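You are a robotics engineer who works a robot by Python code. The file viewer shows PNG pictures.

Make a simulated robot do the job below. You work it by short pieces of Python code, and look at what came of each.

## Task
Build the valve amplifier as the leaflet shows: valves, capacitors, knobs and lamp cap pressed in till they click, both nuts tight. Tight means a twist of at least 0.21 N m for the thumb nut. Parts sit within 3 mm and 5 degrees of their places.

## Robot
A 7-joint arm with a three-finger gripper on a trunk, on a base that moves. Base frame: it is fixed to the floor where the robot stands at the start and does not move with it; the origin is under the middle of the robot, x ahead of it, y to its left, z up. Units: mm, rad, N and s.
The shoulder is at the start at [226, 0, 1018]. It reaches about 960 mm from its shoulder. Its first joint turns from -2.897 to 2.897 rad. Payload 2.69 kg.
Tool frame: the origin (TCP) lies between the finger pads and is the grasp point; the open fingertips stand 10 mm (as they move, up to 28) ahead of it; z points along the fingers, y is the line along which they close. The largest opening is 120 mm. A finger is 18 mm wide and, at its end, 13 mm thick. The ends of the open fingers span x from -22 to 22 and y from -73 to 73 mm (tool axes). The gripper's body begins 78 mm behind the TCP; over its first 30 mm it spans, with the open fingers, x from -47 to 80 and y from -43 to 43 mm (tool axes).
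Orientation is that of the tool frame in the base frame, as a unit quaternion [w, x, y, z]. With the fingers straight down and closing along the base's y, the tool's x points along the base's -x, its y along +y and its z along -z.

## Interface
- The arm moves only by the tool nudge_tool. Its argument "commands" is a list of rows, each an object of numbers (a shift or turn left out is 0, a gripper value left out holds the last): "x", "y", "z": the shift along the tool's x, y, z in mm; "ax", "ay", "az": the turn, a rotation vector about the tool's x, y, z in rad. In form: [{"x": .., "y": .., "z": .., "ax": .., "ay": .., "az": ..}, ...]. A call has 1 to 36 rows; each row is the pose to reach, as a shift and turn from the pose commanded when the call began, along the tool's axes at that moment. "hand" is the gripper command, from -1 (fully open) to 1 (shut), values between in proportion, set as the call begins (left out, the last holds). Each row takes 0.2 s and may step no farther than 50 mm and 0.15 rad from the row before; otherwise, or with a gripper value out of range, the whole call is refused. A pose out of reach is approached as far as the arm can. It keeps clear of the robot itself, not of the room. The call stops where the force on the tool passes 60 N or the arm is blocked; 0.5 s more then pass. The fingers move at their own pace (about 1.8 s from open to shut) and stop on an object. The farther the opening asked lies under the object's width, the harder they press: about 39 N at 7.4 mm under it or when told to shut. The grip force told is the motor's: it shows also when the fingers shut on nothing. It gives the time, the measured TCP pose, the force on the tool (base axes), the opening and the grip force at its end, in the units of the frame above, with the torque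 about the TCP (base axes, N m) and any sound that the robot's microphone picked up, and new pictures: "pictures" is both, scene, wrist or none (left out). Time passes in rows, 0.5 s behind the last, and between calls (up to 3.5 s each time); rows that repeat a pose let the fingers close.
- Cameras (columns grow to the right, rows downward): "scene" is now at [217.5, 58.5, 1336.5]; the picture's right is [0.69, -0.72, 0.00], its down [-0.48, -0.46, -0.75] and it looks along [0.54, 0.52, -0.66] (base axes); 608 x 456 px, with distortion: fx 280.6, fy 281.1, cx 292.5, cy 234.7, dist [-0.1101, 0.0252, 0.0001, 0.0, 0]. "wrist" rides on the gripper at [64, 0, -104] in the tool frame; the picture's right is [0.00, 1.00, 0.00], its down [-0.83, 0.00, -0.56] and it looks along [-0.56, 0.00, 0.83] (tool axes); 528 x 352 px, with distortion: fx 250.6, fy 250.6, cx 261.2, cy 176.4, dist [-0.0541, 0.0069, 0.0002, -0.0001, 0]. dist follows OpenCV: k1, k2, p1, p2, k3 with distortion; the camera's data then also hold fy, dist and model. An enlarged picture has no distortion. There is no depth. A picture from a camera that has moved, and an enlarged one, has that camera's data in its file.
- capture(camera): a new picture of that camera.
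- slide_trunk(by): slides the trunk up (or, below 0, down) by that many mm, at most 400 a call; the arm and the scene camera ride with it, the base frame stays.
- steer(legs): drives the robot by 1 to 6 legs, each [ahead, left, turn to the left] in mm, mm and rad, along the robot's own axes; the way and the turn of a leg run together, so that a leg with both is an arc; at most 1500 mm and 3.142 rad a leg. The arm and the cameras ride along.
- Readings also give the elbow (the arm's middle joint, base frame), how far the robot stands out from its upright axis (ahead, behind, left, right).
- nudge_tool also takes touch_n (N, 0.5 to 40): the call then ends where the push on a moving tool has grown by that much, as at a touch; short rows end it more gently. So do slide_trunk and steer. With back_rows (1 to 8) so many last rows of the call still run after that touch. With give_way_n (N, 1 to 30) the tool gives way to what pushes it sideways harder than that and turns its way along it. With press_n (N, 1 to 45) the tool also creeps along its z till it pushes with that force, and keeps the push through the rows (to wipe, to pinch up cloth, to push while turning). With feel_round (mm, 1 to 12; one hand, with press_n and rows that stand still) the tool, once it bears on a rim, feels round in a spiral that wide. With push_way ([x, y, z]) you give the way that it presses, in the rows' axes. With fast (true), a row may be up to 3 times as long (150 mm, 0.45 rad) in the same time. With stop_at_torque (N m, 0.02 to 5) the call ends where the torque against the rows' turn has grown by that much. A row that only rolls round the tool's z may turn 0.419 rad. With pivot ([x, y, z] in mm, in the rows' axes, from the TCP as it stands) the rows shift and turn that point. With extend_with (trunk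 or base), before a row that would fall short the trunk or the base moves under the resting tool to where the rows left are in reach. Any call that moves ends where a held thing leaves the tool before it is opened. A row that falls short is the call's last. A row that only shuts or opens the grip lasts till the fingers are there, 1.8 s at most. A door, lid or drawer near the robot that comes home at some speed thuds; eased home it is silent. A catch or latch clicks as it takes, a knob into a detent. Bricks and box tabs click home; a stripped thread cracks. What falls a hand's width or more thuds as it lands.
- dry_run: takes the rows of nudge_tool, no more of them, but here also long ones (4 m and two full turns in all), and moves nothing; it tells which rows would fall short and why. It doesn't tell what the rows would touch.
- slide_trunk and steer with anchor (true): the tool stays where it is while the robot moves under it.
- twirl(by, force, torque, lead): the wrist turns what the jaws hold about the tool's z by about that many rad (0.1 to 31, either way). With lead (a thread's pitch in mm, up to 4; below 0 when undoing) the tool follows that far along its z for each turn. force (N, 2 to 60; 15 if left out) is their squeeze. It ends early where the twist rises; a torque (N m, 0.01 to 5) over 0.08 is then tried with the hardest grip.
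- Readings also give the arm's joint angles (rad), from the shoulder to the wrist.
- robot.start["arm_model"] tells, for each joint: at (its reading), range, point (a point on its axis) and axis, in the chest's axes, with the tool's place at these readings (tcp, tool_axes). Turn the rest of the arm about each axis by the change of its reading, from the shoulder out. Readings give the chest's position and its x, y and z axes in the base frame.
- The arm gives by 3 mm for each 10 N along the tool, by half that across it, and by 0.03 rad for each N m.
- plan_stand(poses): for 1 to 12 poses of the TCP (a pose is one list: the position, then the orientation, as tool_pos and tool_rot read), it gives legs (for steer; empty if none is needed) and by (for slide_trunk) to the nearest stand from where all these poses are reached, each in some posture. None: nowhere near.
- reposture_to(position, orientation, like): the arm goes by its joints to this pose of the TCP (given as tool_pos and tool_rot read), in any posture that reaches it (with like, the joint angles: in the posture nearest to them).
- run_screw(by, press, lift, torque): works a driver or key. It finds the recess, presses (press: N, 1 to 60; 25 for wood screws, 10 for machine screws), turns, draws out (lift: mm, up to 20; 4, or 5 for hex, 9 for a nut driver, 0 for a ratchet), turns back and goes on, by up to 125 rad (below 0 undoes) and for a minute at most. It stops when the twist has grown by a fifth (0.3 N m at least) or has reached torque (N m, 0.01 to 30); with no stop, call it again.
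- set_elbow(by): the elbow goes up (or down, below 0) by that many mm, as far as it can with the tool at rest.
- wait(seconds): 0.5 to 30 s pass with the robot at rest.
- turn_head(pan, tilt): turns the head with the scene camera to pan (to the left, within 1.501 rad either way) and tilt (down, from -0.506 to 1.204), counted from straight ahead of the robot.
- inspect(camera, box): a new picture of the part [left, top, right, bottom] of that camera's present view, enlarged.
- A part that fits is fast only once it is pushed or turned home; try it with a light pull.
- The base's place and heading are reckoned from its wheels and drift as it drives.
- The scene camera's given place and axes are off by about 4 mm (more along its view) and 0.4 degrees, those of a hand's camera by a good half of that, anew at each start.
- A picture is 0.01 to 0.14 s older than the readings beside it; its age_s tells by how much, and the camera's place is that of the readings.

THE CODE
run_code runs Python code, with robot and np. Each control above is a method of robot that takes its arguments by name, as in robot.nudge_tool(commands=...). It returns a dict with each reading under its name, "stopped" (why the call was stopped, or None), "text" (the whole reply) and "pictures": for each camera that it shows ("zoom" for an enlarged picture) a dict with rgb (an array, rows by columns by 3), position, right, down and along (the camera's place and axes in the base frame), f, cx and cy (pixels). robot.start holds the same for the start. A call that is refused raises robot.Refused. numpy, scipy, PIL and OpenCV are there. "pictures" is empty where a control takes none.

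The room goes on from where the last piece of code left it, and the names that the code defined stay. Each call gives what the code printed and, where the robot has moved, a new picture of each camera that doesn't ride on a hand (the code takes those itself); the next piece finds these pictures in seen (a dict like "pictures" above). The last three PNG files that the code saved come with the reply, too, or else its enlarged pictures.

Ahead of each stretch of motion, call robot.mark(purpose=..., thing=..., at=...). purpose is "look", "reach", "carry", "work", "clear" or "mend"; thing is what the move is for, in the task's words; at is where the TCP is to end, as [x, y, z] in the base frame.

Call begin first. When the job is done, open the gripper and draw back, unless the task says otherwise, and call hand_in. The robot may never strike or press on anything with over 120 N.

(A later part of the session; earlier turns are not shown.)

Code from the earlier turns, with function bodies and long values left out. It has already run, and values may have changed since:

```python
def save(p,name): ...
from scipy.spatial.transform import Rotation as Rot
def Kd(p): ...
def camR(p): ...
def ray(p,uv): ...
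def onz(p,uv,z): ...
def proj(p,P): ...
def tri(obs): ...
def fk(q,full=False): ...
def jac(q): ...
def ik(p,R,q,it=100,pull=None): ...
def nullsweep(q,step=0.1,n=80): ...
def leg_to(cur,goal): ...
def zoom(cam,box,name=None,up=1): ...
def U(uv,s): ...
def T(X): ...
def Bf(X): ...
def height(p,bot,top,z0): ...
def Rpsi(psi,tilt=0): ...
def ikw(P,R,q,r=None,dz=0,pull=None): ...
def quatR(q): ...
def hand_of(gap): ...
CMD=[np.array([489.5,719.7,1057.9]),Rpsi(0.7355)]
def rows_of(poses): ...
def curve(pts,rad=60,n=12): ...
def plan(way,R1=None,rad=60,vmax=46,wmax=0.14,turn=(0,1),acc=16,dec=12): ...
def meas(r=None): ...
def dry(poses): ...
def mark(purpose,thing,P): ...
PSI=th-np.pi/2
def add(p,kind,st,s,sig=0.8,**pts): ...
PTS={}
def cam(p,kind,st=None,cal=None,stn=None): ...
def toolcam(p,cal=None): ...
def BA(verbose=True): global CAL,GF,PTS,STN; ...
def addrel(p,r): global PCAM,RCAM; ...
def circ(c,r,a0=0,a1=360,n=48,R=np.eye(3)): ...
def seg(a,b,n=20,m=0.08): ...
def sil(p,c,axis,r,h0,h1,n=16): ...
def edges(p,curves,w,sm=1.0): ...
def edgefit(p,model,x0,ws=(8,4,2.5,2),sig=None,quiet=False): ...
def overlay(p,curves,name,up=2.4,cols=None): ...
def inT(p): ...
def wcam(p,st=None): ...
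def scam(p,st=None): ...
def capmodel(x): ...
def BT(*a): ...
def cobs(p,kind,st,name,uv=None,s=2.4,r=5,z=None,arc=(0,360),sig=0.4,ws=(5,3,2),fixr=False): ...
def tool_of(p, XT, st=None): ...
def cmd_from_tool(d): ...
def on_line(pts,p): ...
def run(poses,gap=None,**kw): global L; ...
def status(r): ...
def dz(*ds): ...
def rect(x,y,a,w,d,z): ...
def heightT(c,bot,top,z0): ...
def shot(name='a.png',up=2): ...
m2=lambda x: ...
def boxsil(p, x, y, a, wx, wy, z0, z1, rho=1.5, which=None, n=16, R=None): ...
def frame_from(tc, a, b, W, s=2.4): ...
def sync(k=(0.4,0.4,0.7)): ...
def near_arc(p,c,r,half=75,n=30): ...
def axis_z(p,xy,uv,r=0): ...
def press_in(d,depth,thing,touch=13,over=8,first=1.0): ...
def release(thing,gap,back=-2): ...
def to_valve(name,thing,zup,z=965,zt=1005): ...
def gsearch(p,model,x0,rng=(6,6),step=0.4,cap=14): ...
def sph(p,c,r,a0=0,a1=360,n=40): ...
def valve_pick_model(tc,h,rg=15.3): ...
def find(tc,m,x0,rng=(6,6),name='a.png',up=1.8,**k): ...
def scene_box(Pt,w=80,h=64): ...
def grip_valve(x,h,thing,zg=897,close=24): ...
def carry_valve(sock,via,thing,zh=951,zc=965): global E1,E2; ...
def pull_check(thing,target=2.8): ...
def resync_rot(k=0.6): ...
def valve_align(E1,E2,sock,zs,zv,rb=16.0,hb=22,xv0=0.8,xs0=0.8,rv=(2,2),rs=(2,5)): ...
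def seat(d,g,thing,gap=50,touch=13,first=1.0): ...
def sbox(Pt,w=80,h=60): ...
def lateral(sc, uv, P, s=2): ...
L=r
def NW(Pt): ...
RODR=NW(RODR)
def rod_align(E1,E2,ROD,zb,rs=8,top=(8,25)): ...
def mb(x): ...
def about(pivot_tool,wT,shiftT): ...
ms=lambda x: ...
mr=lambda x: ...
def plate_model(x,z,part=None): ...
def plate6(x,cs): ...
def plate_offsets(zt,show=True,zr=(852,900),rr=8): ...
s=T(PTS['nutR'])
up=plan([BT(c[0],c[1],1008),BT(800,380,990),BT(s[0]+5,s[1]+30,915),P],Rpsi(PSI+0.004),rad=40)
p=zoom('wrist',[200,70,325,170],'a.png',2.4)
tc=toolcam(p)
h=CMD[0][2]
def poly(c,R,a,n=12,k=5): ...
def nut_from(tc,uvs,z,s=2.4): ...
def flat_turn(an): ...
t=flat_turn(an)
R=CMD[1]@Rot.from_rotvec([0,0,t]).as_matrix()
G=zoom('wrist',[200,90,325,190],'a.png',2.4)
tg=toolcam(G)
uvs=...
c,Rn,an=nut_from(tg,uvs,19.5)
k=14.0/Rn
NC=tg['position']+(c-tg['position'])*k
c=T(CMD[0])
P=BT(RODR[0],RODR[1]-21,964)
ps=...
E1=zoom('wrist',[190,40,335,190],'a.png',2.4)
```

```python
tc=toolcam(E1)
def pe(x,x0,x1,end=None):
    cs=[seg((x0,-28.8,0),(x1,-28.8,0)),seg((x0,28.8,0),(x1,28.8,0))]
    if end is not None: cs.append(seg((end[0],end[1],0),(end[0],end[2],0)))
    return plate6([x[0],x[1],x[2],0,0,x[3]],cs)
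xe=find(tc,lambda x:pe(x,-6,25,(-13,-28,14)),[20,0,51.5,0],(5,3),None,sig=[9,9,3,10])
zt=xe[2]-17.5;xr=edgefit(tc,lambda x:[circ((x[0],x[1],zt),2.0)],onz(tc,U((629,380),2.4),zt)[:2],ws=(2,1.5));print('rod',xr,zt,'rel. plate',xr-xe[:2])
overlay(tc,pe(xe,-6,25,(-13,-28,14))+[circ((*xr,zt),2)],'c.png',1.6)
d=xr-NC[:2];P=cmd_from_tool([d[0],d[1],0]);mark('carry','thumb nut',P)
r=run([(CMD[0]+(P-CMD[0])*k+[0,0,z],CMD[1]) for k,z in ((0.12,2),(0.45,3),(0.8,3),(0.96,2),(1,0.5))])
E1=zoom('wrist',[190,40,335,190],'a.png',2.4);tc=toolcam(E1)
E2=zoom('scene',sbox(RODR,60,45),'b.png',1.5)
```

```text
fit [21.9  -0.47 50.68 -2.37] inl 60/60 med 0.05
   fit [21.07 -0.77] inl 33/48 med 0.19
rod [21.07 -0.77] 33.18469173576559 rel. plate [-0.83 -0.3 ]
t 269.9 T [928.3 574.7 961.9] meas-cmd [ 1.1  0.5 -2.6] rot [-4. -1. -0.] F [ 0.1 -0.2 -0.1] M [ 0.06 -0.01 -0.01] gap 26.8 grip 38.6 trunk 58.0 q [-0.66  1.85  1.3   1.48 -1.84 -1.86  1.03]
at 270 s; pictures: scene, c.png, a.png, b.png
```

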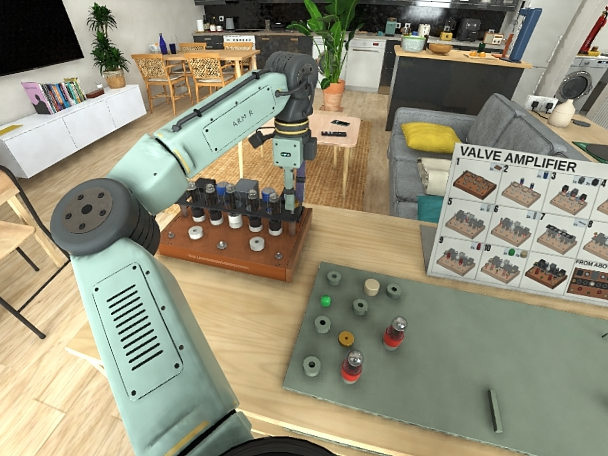

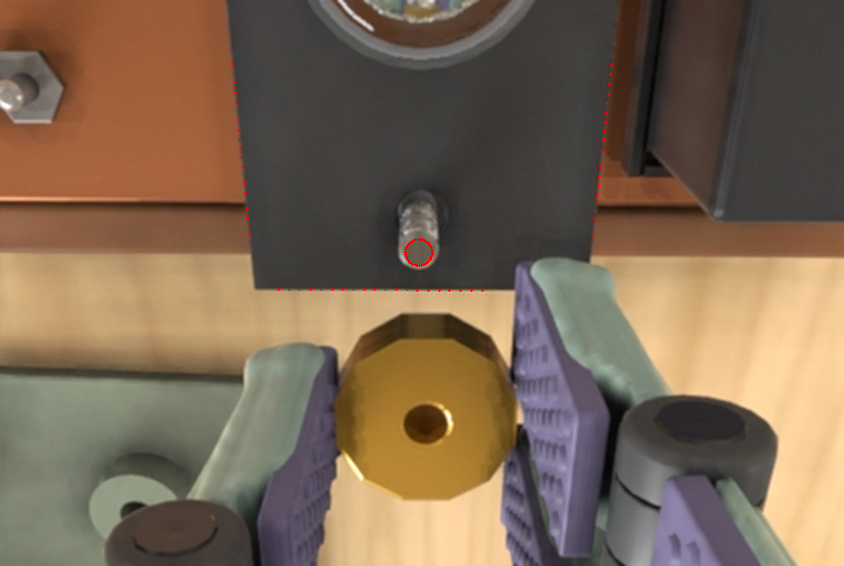

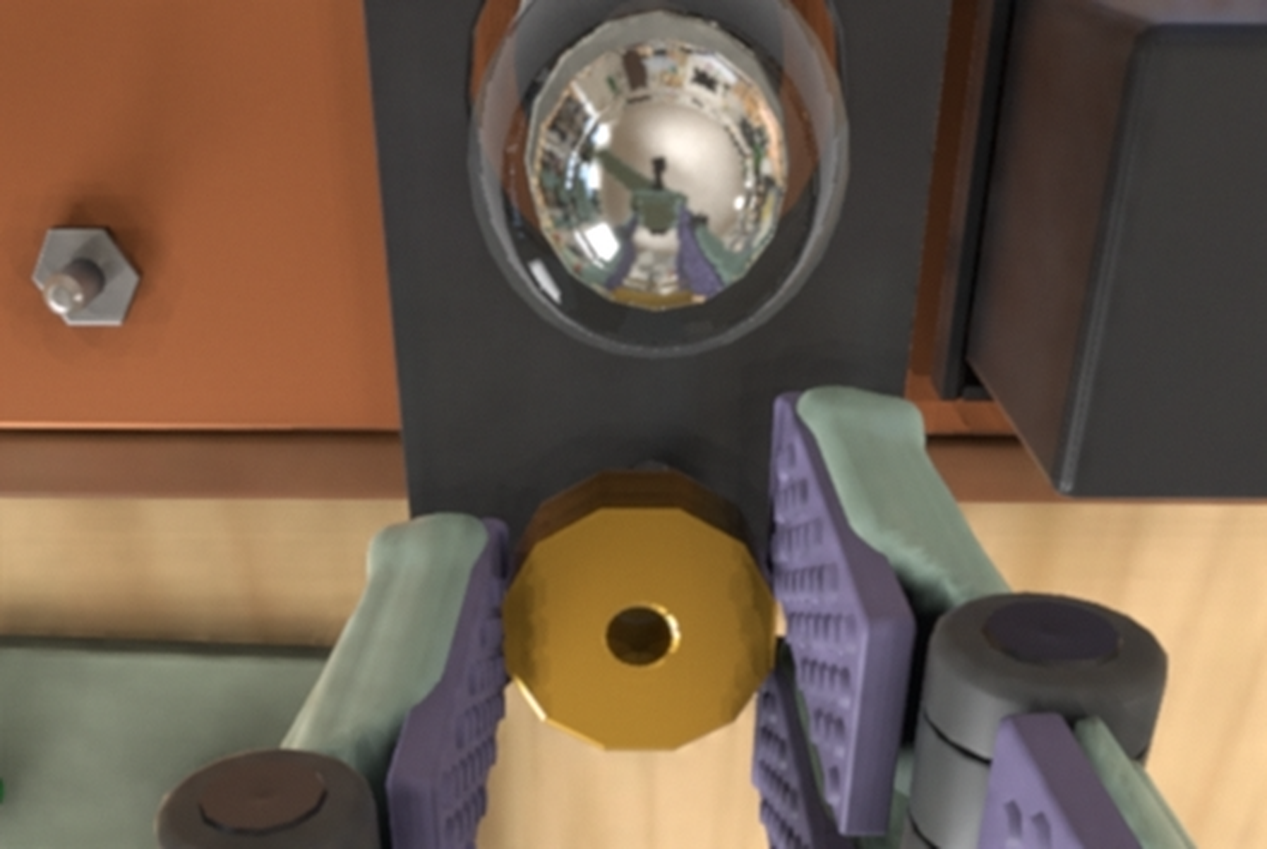

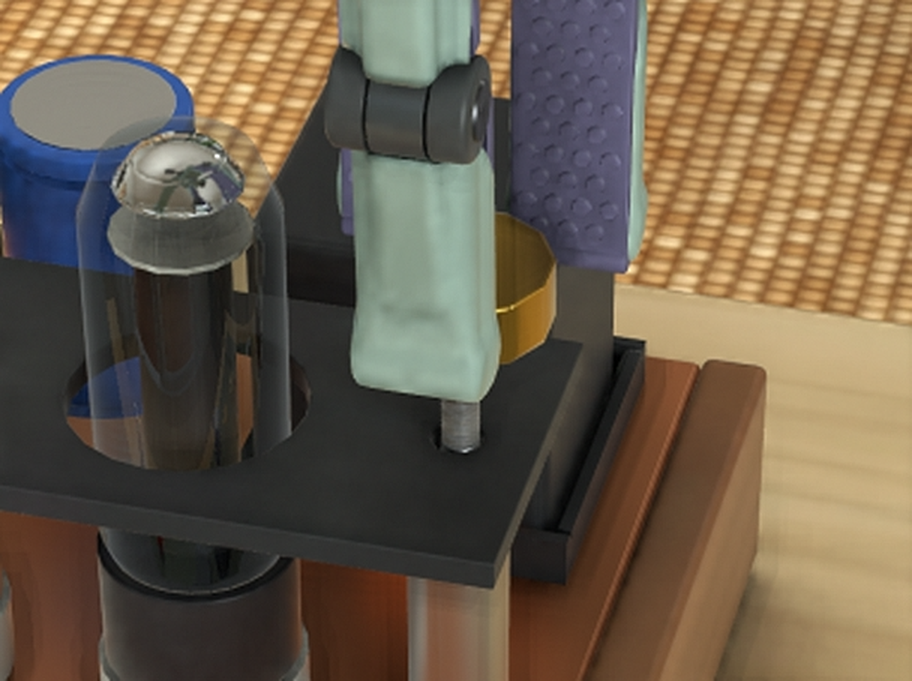

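```python
xe2=find(tc,lambda x:pe(x,12,45),[0.8,1,52,-2],(0,3),None,sig=[.01,9,3,2]);print('hole edge',onz(tc,U((651,462),2.4),xe2[2]))
dy=xe2[1]-0.3-NC[1];dx=onz(tc,U((651,462),2.4),xe2[2])[0]-3.75-0.6-NC[0];print(dx,dy)
P0=cmd_from_tool([np.clip(dx,-1,1),dy,0.5]);R=CMD[1]
mark('work','thumb nut',P0-[0,0,18])
r=run([(P0,R)]+[(P0-[0,0,d],R) for d in np.arange(2,29,2.5)],touch_n=4)
E1=zoom('wrist',[190,40,335,190],'a.png',1.6);E2=zoom('scene',sbox(RODR,60,45),'b.png',1.5)
```

```text
fit [ 0.8   1.9  50.67 -1.87] inl 40/40 med 0.12
hole edge [ 5.7   1.89 50.67]
1.4460585457657813 1.0464336972315262
t 272.2 T [928.5 574.4 945.3] meas-cmd [ 0.2 -0.8  0. ] rot [-3.  1. -0.] F [-0.1  0.8  0.8] M [0.08 0.03 0.01] gap 26.8 grip 38.6 trunk 58.0 q [-0.67  1.82  1.31  1.5  -1.82 -1.84  1.03]
  >> stopped in row 9: the force on the tool changed by as much as was asked; the commanded pose now lies on the row's line, as far along as the tool got
at 272 s; pictures: scene, a.png, b.png
```

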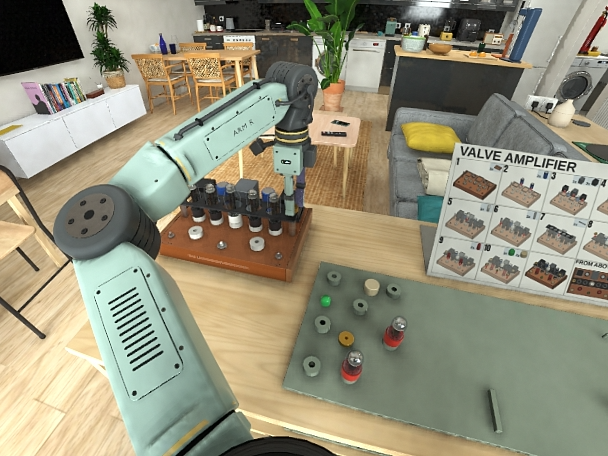

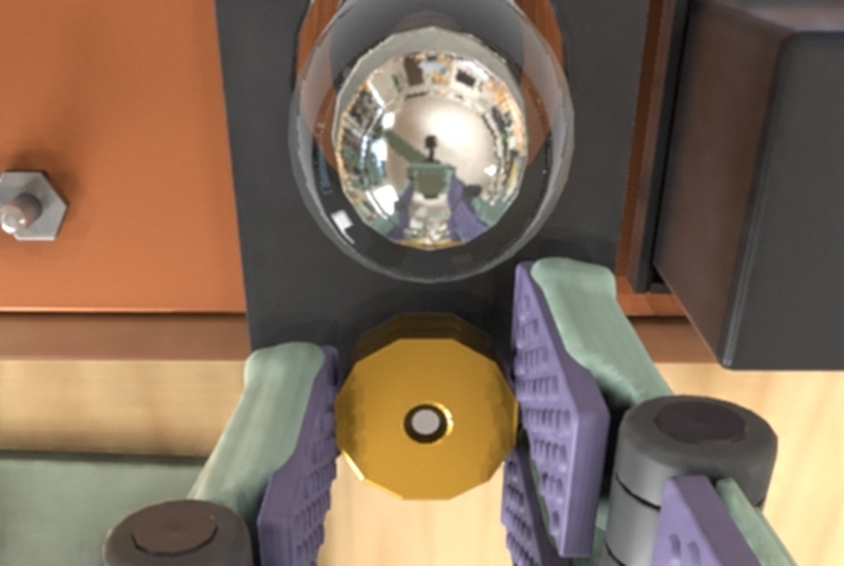

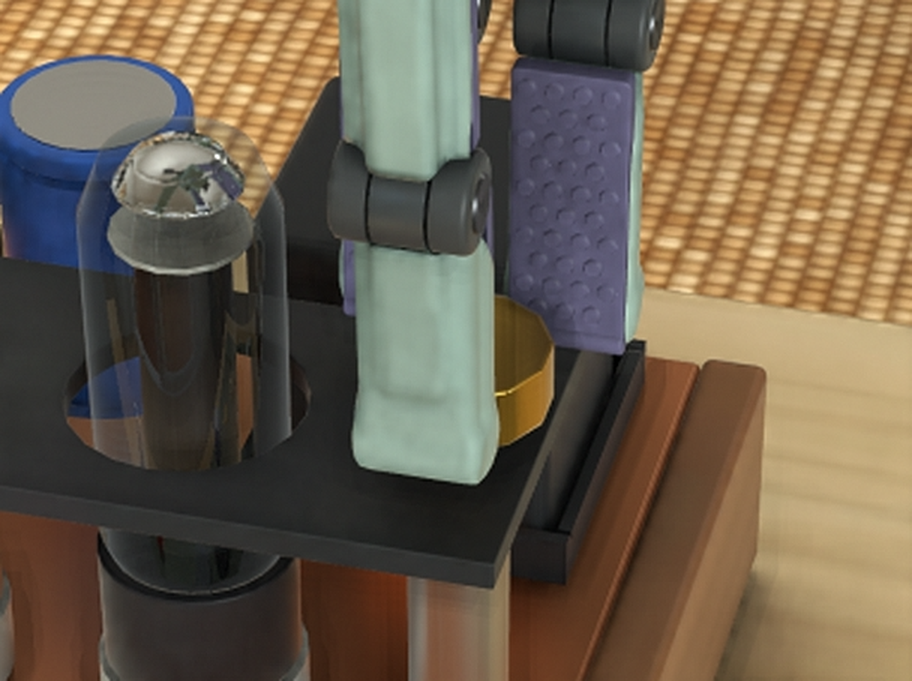

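```python
def theta(r=None):
    R=meas(r)[1];x=T(R[:,0]);return -(np.arctan2(x[1],x[0])-np.pi/2-0.003)
mark('work','thumb nut',CMD[0])
r=robot.twirl(by=0.55,force=20,torque=0.3,lead=1.0);L=r;print(r['text']);print(np.degrees(theta()))
E1=zoom('wrist',[190,40,335,190],'a.png',2.4);E2=zoom('scene',sbox(RODR,60,45),'b.png',1.5)
```

```text
time_s: 276.8
tool_pos: [649.1, 877.8, 945.4]
tool_rot: [0.002, 0.763, 0.647, -0.001]
wrist_force: [-0.4, 0.3, 0.6]
mean force: [-0.29, 0.2, 0.46]
moment: [-0.01, -0.01, 0.02]
finger_gap: 40.7
grasp_force: 0.1
joint angles: [-0.606, 1.665, 1.133, 1.492, -1.642, -2.011, 1.548]
elbow: [323.9, 903.8, 1025.9]
trunk travel left (down, up): [-555.0, 58.0]
robot x, y, heading: [43.0, 412.2, 0.739]
stands out: [837.0, 306.0, 306.0, 306.0]
chest position: [137.5, 496.6, 976.8]
chest axes: [[0.7406, 0.672, 0.0], [-0.672, 0.7406, 0.0], [0.0, 0.0, 1.0]]
head pan, tilt: [-0.098, 0.721]
fingers rolled: 0.559
strokes: 1
31.391384840503612
at 277 s; pictures: scene, a.png, b.png
```

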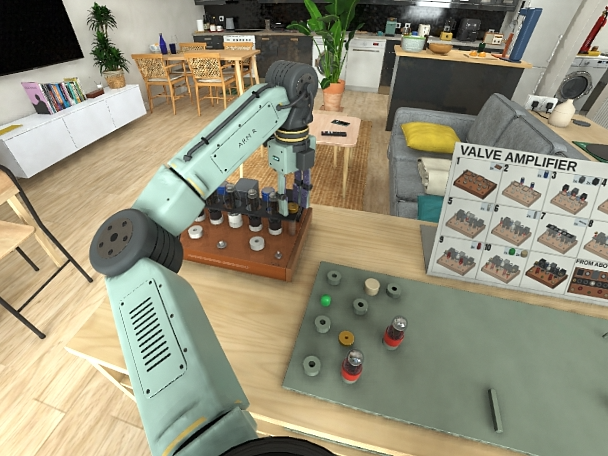

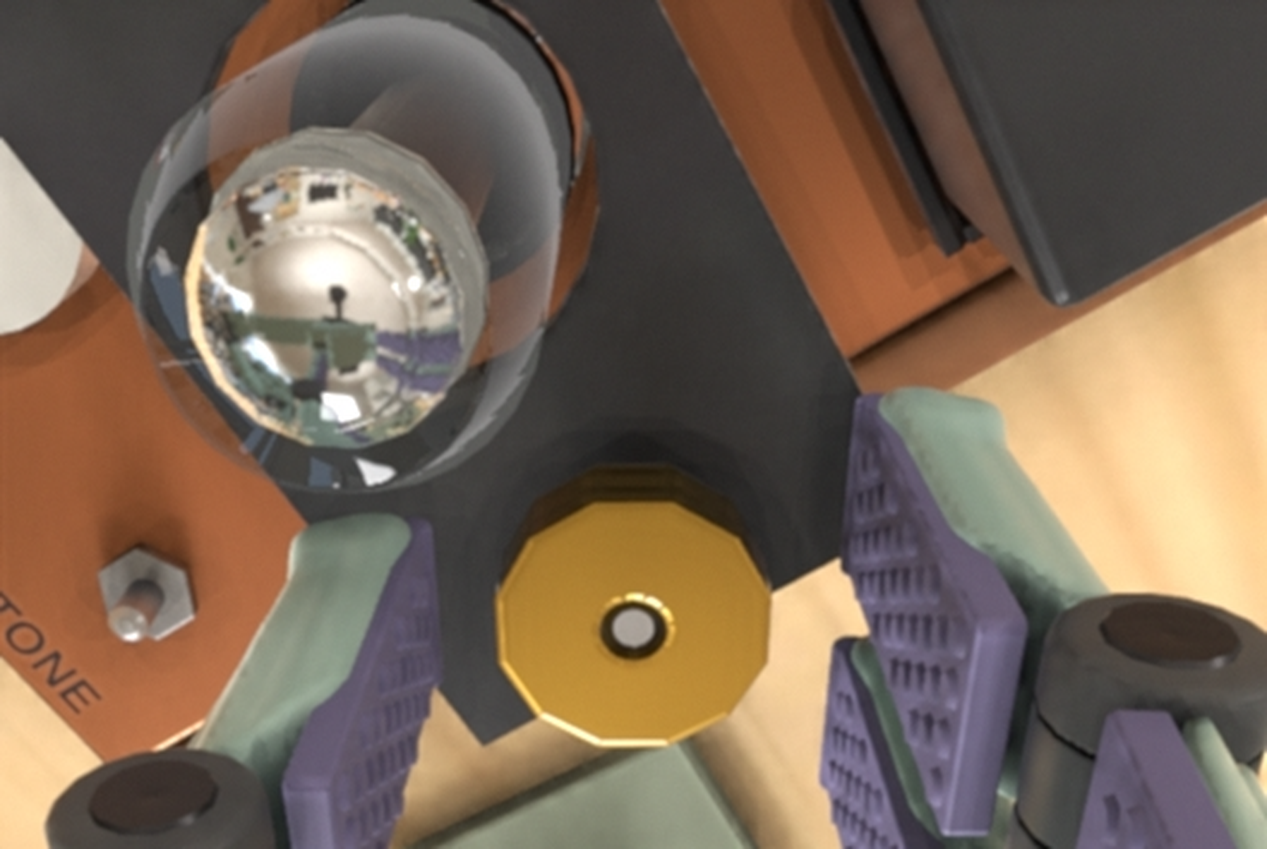

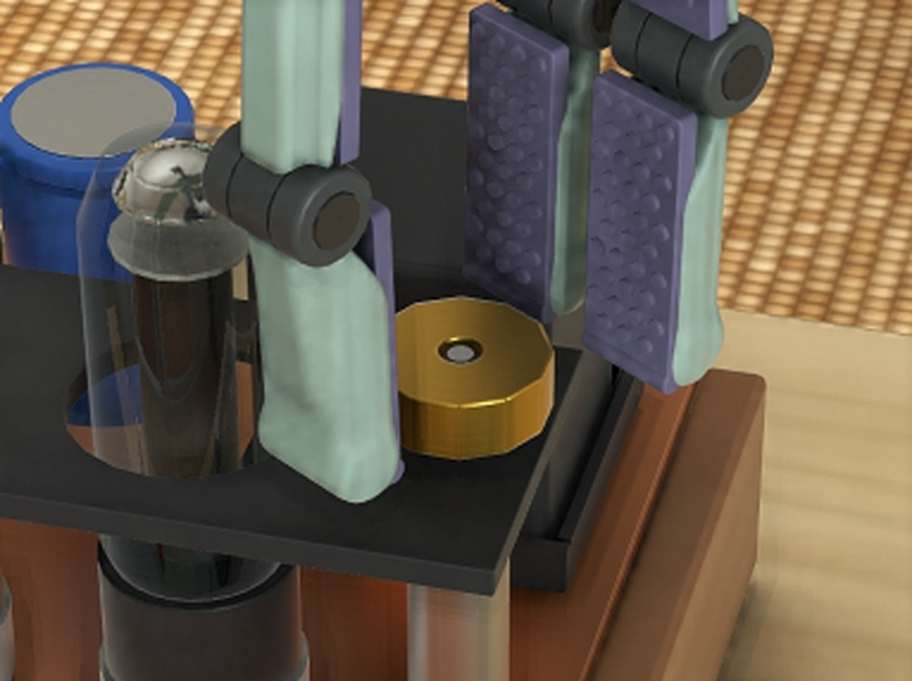

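```python
def rollR(R,a): return R@Rot.from_rotvec([0,0,a]).as_matrix()
CMD[1]=rollR(CMD[1],0.555);TH=[theta()]
def roll_rows(to,lead_in=1):
    d=to-TH[0];n=int(np.ceil(abs(d)/0.415));return [tuple(CMD)]*lead_in+[(CMD[0],rollR(CMD[1],d*(k+1)/n)) for k in range(n)]
import io,contextlib
def qrun(*a,**k):
    with contextlib.redirect_stdout(io.StringIO()): return run(*a,**k)
def extra(r):
    known=('time_s','tool_pos','tool_rot','wrist_force','moment','finger_gap','grasp_force','joint angles','elbow','trunk travel','robot x','stands out','chest ','head pan','joints allow','mean force')
    return [l[:150] for l in r['text'].split('\n') if not l.startswith(known)]
def back(lo,gap=33.5):
    r=qrun(roll_rows(lo),gap=gap,stop_at_torque=0.15) if False else qrun(roll_rows(lo),gap=gap);TH[0]=lo;return r
def stroke(hi,close=20,tq=0.12):
    rows=roll_rows(hi);R0_=CMD[1].copy();p0=CMD[0].copy();t0=TH[0]
    r=qrun(rows,gap=close,stop_at_torque=tq)
    if r['stopped'] is None: TH[0]=hi
    else: TH[0]=theta();CMD[0]=p0;CMD[1]=rollR(R0_,TH[0]-t0)
    print('t',r['time_s'],'th %.1f'%np.degrees(theta()),'z',r['tool_pos'][2],'F',T(r['wrist_force']).round(1),'Mz',r['moment'][2],'gap',r['finger_gap'],'grip',r['grasp_force'],extra(r));return r
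LO,HI=np.radians(-20),np.radians(50)
tc=toolcam(E1);print(onz(tc,U((633,628),2.4),18.9))
r=run([(CMD[0]-[0,0,3],CMD[1]),(CMD[0]-[0,0,5.5],CMD[1])],gap=33.5)
for i in range(4):
    r=back(LO);print('   back t',r['time_s'],'th %.1f'%np.degrees(theta()),T(r['wrist_force']).round(1),extra(r))
    r=stroke(HI)
    if r['stopped']: break
E1=zoom('wrist',[215,90,310,170],'a.png',1.6);E2=zoom('scene',sbox(RODR,60,45),'b.png',1.5)
```

```text
[ 0.57 -0.17 18.9 ]
t 277.6 T [930.4 573.7 942.3] meas-cmd [ 2.1 -1.6  2.5] rot [-4.  1.  5.] F [-0.3 -0.6  0.9] M [0.04 0.   0.03] gap 33.9 grip 0.0 trunk 58.0 q [-0.63  1.7   1.19  1.5  -1.69 -1.96  1.55]
   back t 278.9 th -20.1 [ 0.  -0.2 -0.3] []
t 280.6 th 50.1 z 940.1 F [-1.7  1.3  0.1] Mz 0.04 gap 26.6 grip 29.8 []
   back t 282.1 th -20.2 [-0.1 -0.4 -0.4] []
t 283.8 th 50.1 z 940.2 F [-0.4 -0.8  0.9] Mz 0.04 gap 26.9 grip 29.5 []
   back t 285.3 th -20.2 [ 0.6 -0.2  0.2] []
t 287.0 th 50.3 z 941.6 F [-4.5 -1.2 -1.4] Mz 0.03 gap 27.1 grip 28.8 []
   back t 288.9 th -20.4 [1.  0.1 0.2] []
t 290.5 th 50.0 z 942.2 F [-3.   0.7  1.9] Mz 0.03 gap 27.1 grip 29.6 []
at 291 s; pictures: scene, a.png, b.png
```

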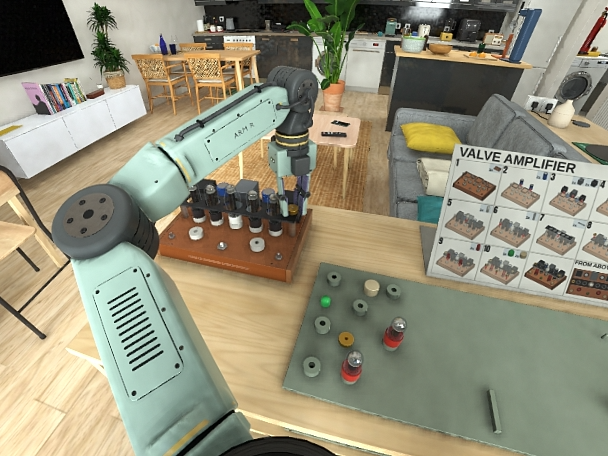

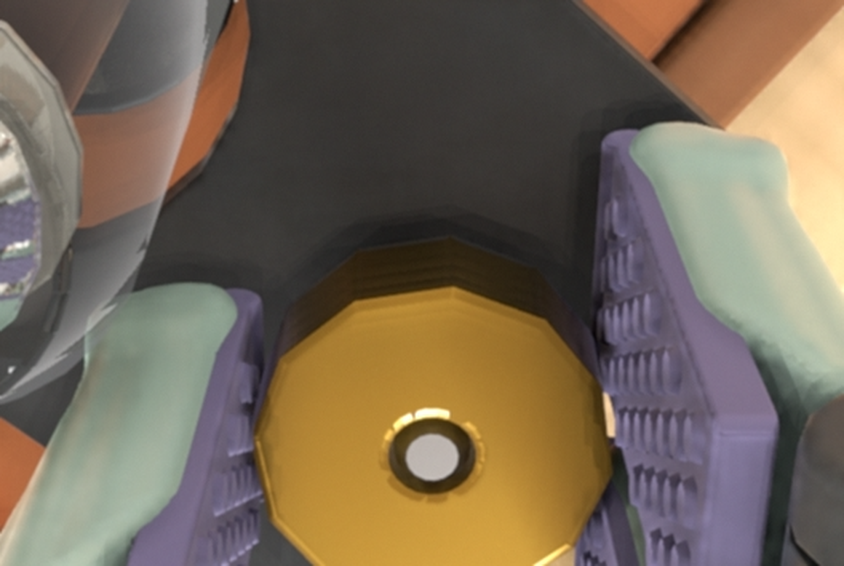

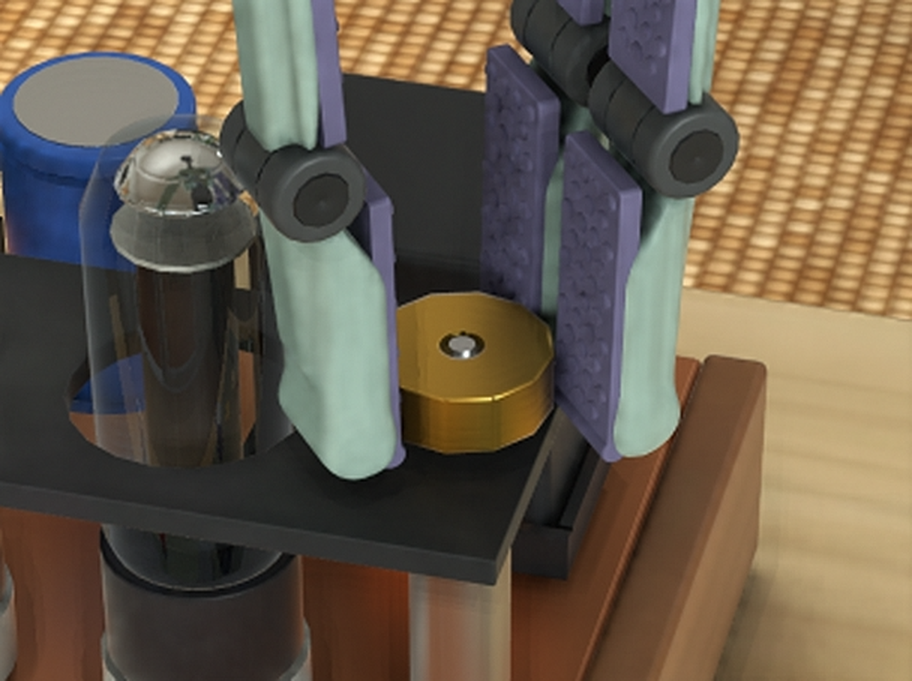

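```python
def back(lo,gap=33.5,shift=None):
    rows=roll_rows(lo)
    if shift is not None: rows.append((rows[-1][0]+shift,rows[-1][1]))
    r=qrun(rows,gap=gap);TH[0]=lo
    if r['stopped'] or extra(r) or np.linalg.norm(r['wrist_force'])>2.5: print('  back:',r['wrist_force'],extra(r))
    return r
def spin(n):
    for i in range(n):
        f=np.array(L['wrist_force'])*[1,1,0];sh=f*0.25 if np.linalg.norm(f)>2.8 else None
        r=back(LO,shift=sh)
        if r['stopped'] or extra(r): return r
        r=stroke(HI)
        if r['stopped'] or extra(r) or abs(r['moment'][2])>0.12: return r
    return r
mark('work','thumb nut',CMD[0])
r=spin(12)
E1=zoom('wrist',[215,90,310,170],'a.png',1.6);E2=zoom('scene',sbox(RODR,60,45),'b.png',1.5)
```

```text
t 294.3 th 50.0 z 940.6 F [ 1.7 -0.1 -0.3] Mz 0.02 gap 26.5 grip 29.9 []
t 297.6 th 50.3 z 940.4 F [3.1 0.7 0. ] Mz 0.0 gap 26.8 grip 29.0 []
t 300.9 th 49.9 z 941.6 F [-5.3 -2.2 -0.1] Mz 0.03 gap 27.0 grip 30.3 []
t 304.8 th 50.0 z 940.2 F [ 5.6  2.5 -0.5] Mz 0.04 gap 27.1 grip 29.9 []
t 308.7 th 50.1 z 941.2 F [-0.4  1.6  1.3] Mz 0.04 gap 26.7 grip 30.2 []
t 311.9 th 49.8 z 940.7 F [-5.   0.9  0. ] Mz 0.03 gap 27.0 grip 29.0 []
t 315.5 th 50.4 z 940.5 F [-0.4  1.7 -0.3] Mz 0.04 gap 26.9 grip 29.8 []
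t 318.6 th 50.2 z 940.9 F [3.1 1.5 1.3] Mz 0.0 gap 27.1 grip 29.0 []
t 322.0 th 50.2 z 940.6 F [ 1.7 -2.3 -0.1] Mz 0.05 gap 27.2 grip 28.9 []
t 325.7 th 50.1 z 938.9 F [-3.8  0.   0.8] Mz 0.01 gap 27.1 grip 29.2 []
t 328.9 th 50.2 z 940.5 F [1.6 2.7 0.6] Mz 0.02 gap 27.2 grip 29.6 []
t 332.2 th 50.1 z 940.5 F [-0.6  0.9 -0.3] Mz 0.04 gap 27.0 grip 30.3 []
at 332 s; pictures: scene, a.png, b.png
```

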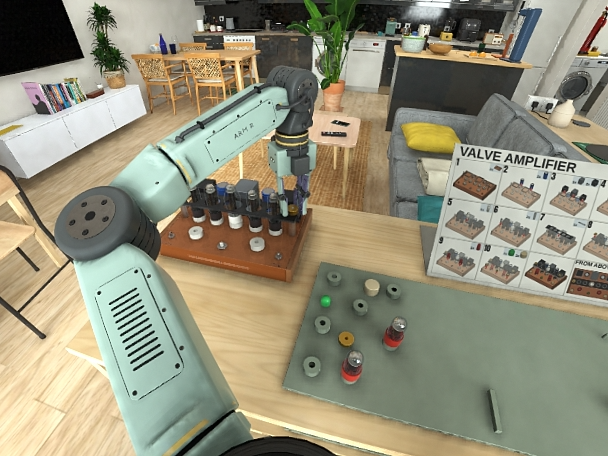

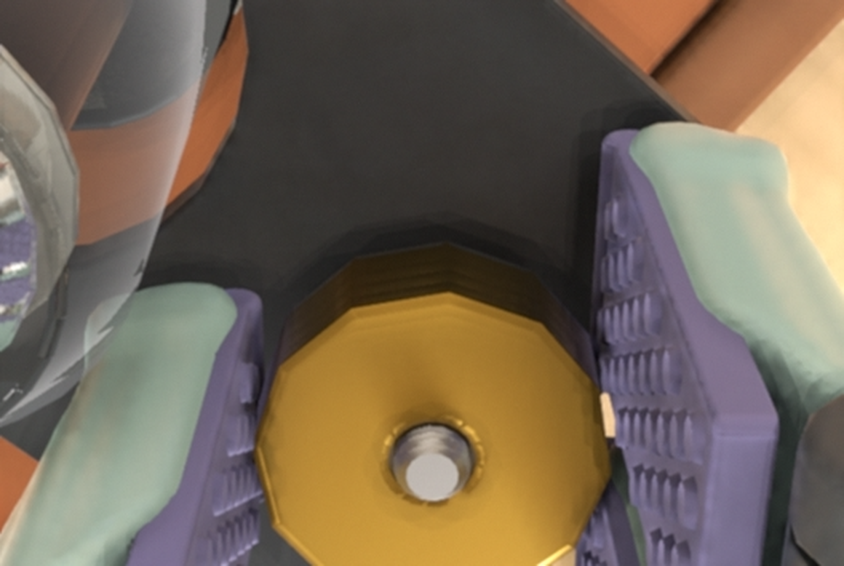

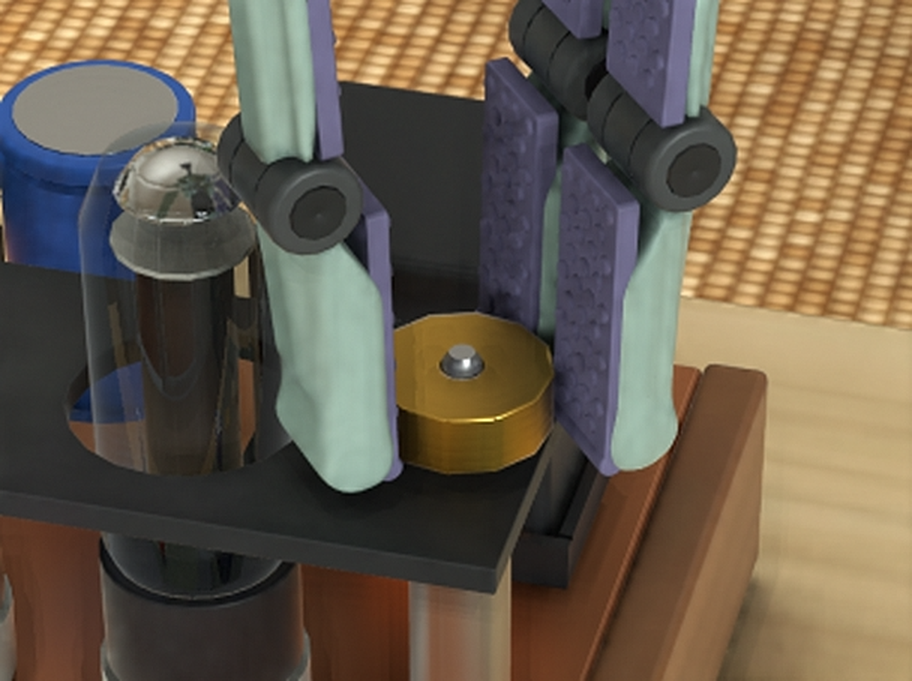

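```python
def spin(n):
    for i in range(n):
        r=back(LO)
        if r['stopped'] or extra(r): return r
        r=stroke(HI)
        if r['stopped'] or extra(r) or abs(r['moment'][2])>0.12: return r
    return r
r=spin(16)
E1=zoom('wrist',[215,90,310,170],'a.png',1.6);E2=zoom('scene',sbox(RODR,60,45),'b.png',1.5)
```

```text
t 335.4 th 49.9 z 941.0 F [-0.5 -1.   2.9] Mz 0.02 gap 26.8 grip 32.5 []
t 338.7 th 50.0 z 941.3 F [ 0.4 -0.9 -0.8] Mz 0.04 gap 27.5 grip 29.4 []
t 341.9 th 50.1 z 940.7 F [ 3.6  0.1 -0.5] Mz 0.05 gap 27.3 grip 33.3 []
t 345.3 th 49.9 z 940.5 F [ 5.3 -0.5  1. ] Mz 0.05 gap 27.3 grip 29.9 []
t 348.7 th 1.0 z 940.1 F [-0.  -1.9 -0.8] Mz 0.0 gap 27.2 grip 29.9 ['stopped in row 4: the torque grew by the amount asked; the commanded pose is now the measured one']
at 349 s; pictures: scene, a.png, b.png
```

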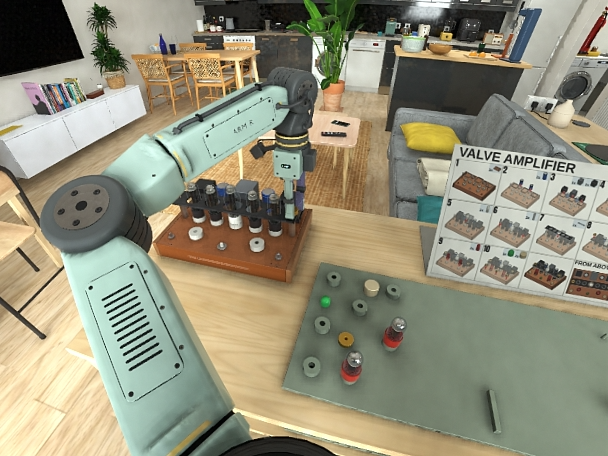

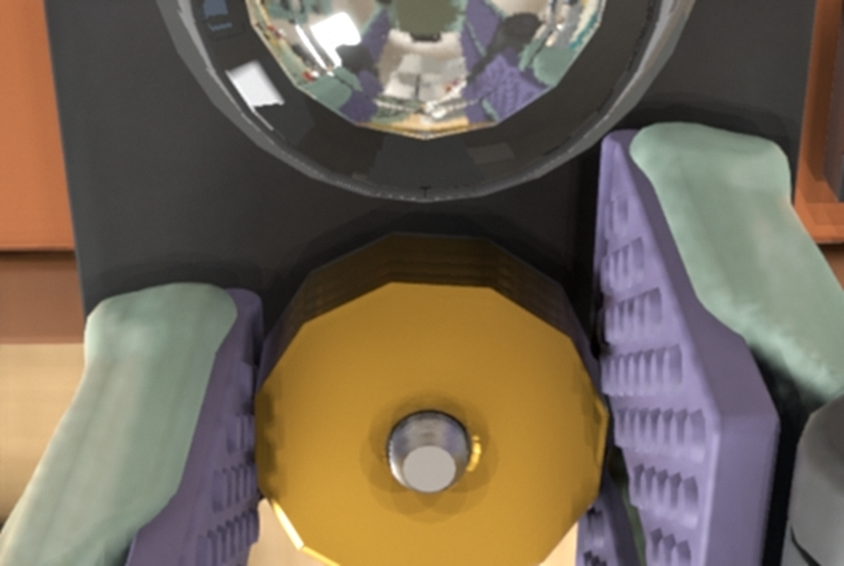

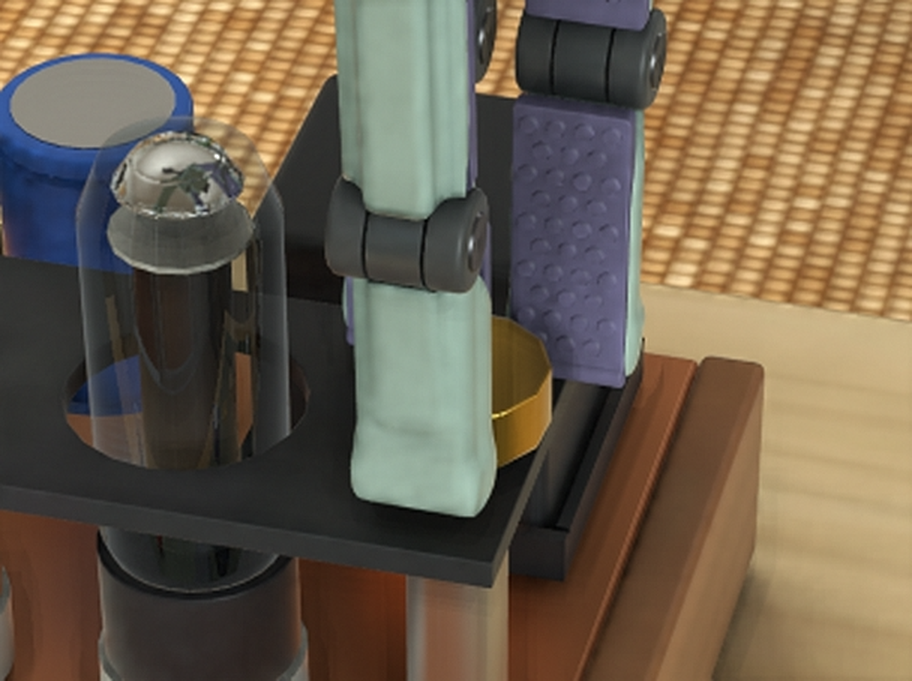

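```python
CMD[0]=meas()[0]*1.0
def tighten(a,n=2,gap=None,tq=0.3):
    R0_=CMD[1].copy();p0=CMD[0].copy();t0=theta()
    rows=([tuple(CMD)] if gap is not None else [])+[(p0,rollR(R0_,a*(k+1)/n)) for k in range(n)]
    r=qrun(rows,gap=gap,stop_at_torque=tq)
    if r['stopped'] is None: TH[0]+=a
    else: d=theta()-TH[0];CMD[0]=p0;CMD[1]=rollR(R0_,d);TH[0]+=d
    print('t',r['time_s'],'th %.2f'%np.degrees(theta()),'q7',r['joint angles'][6],'F',T(r['wrist_force']).round(1),'Mz',r['moment'][2],'gap',r['finger_gap'],'grip',r['grasp_force'],extra(r));return r
r=tighten(0.016,2,gap=12)
```

```text
t 349.7 th 1.62 q7 1.077 F [ 0.9 -1.6 -0.1] Mz 0.13 gap 27.2 grip 38.8 []
at 350 s; pictures: scene
```

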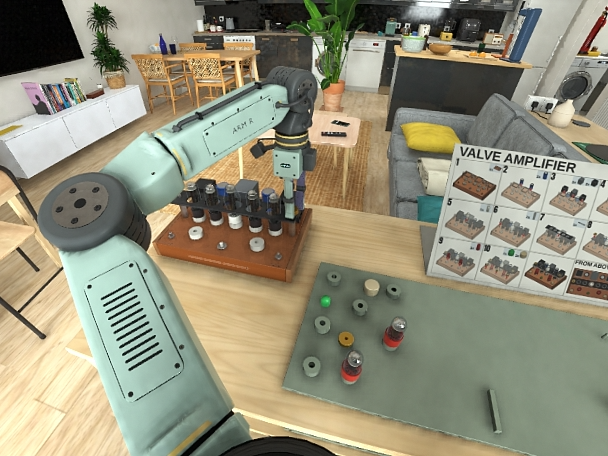

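```python
r=tighten(0.02,2,tq=0.25)
if r['moment'][2]<0.26 and not r['stopped']: r=tighten(0.05,3,tq=0.2)
```

```text
t 350.4 th 2.86 q7 1.098 F [-0.6 -3.1 -0.1] Mz 0.13 gap 27.2 grip 38.6 []
t 351.2 th 5.72 q7 1.147 F [ 1.8 -1.5  1.4] Mz 0.14 gap 27.2 grip 38.0 []
at 351 s; pictures: scene
```

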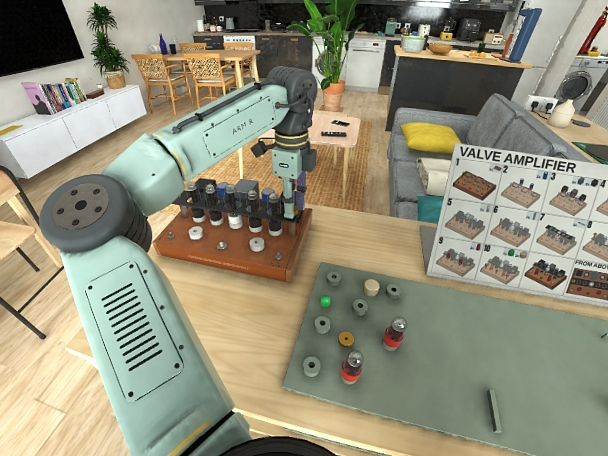

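```python
r=tighten(0.2,4,tq=0.18)
if r['moment'][2]<0.27 and not r['stopped']: r=tighten(0.2,4,tq=0.32-r['moment'][2]+0.03)
E1=zoom('wrist',[215,90,310,170],'a.png',1.6)
```

```text
t 352.3 th 16.96 q7 1.339 F [ 1.2 -3.   2.2] Mz 0.23 gap 26.8 grip 37.8 []
t 353.5 th 23.12 q7 1.442 F [ 1.3 -1.2 -0.6] Mz -0.14 gap 26.8 grip 37.9 ['stopped in row 3: the torque grew by the amount asked; the commanded pose is now the measured one']
at 354 s; pictures: scene, a.png
```

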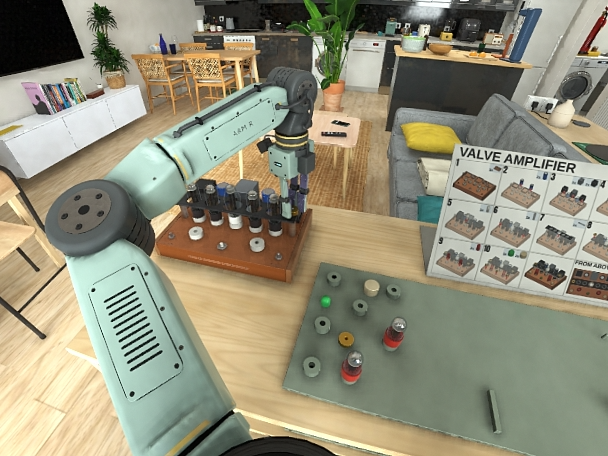

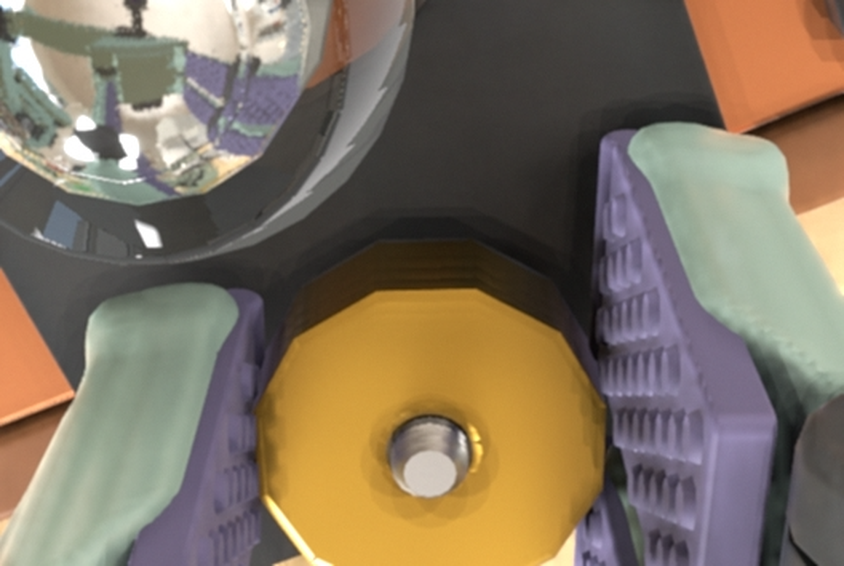

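```python
R0_=CMD[1].copy()
r=run([(CMD[0],rollR(R0_,a)) for a in (0.015,0.03,0.03)]);TH[0]+=0.03;print(np.degrees(theta()),r['moment'])
```

```text
t 354.2 T [928.8 574.4 940. ] meas-cmd [ 0.1  0.4 -0.1] rot [-7.  2. 22.] F [ 3.8 -2.  -0.1] M [-0.01  0.03  0.34] gap 26.8 grip 38.0 trunk 56.0 q [-0.68  1.86  1.36  1.51 -1.85 -1.78  1.46]
23.93007025458506 [-0.02, 0.02, 0.34]
at 354 s; pictures: scene
```

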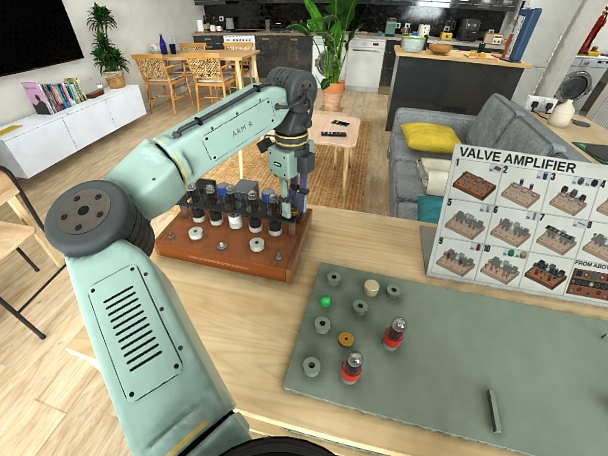

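```python
release('thumb nut',42);resync_rot(1.0)
c=T(CMD[0]);s=T(PTS['nutL']);P=BT(s[0],s[1],900)
up=plan([BT(c[0],c[1],1000),BT(s[0]+25,s[1]+15,960),P],Rpsi(PSI-0.2),rad=35,turn=(0.2,0.9));print(len(up))
mark('reach','thumb nut',P)
r=run(up);sync()
p=zoom('wrist',[200,60,325,160],'a.png',2.4);addrel(p,L);tc=toolcam(p);h=CMD[0][2]
xh=find(tc,lambda x:[circ((x[0],x[1],h-823),x[2])],[0,0,3.3],(6,6),None)
best=max(((edges(tc,poly((xh[0],xh[1],h-822.6),14,a),1.5)[2].sum(),a) for a in np.radians(np.arange(0,30,2.))))
```

```text
t 355.0 T [927.  575.2 942.2] meas-cmd [-1.8  1.2  2.1] rot [-8. -1. 12.] F [ 1.2 -0.5 -0.6] M [ 0.02 -0.01 -0.02] gap 41.8 grip 0.1 trunk 56.0 q [-0.68  1.86  1.36  1.51 -1.85 -1.79  1.46]
11
t 357.7 T [699.6 412.4 903.3] meas-cmd [-1.2  1.   3.3] rot [ 3.  4. -2.] F [ 0.4  0.3 -0.4] M [-0.01  0.02  0.01] gap 41.8 grip 0.0 trunk 56.0 q [-0.84  1.92  1.16  2.37 -2.1  -1.59  0.52]
   fit [-1.2   1.61  3.33] inl 48/48 med 0.04
at 358 s; pictures: scene, a.png
```

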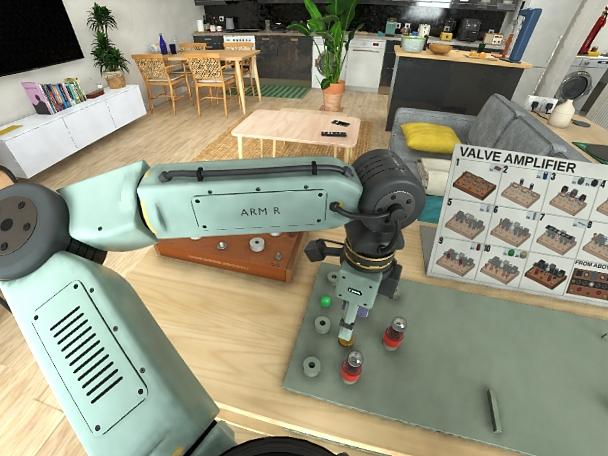

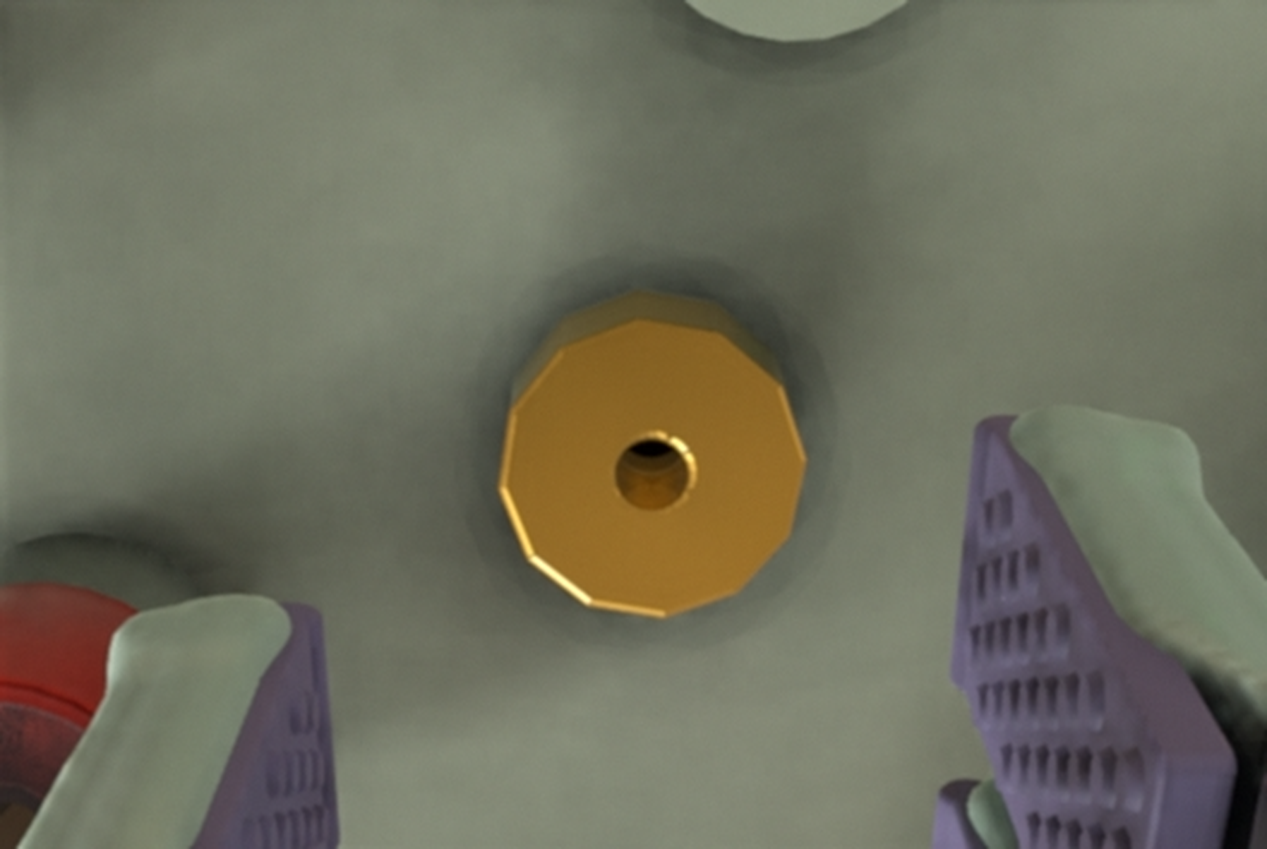

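```python
import inspect as _i
uvs=[U(u,2.4) for u in [(641,319),(722,334),(783,385),(806,461),(792,536),(737,593),(664,618),(588,606),(528,560),(500,488),(510,412),(561,349)]]
print(h, T(CMD[0]), theta())
```

```text
902.31 [700.33 411.74 902.31] 0.2052119923503134
at 358 s; pictures: none, as the robot has not moved
```

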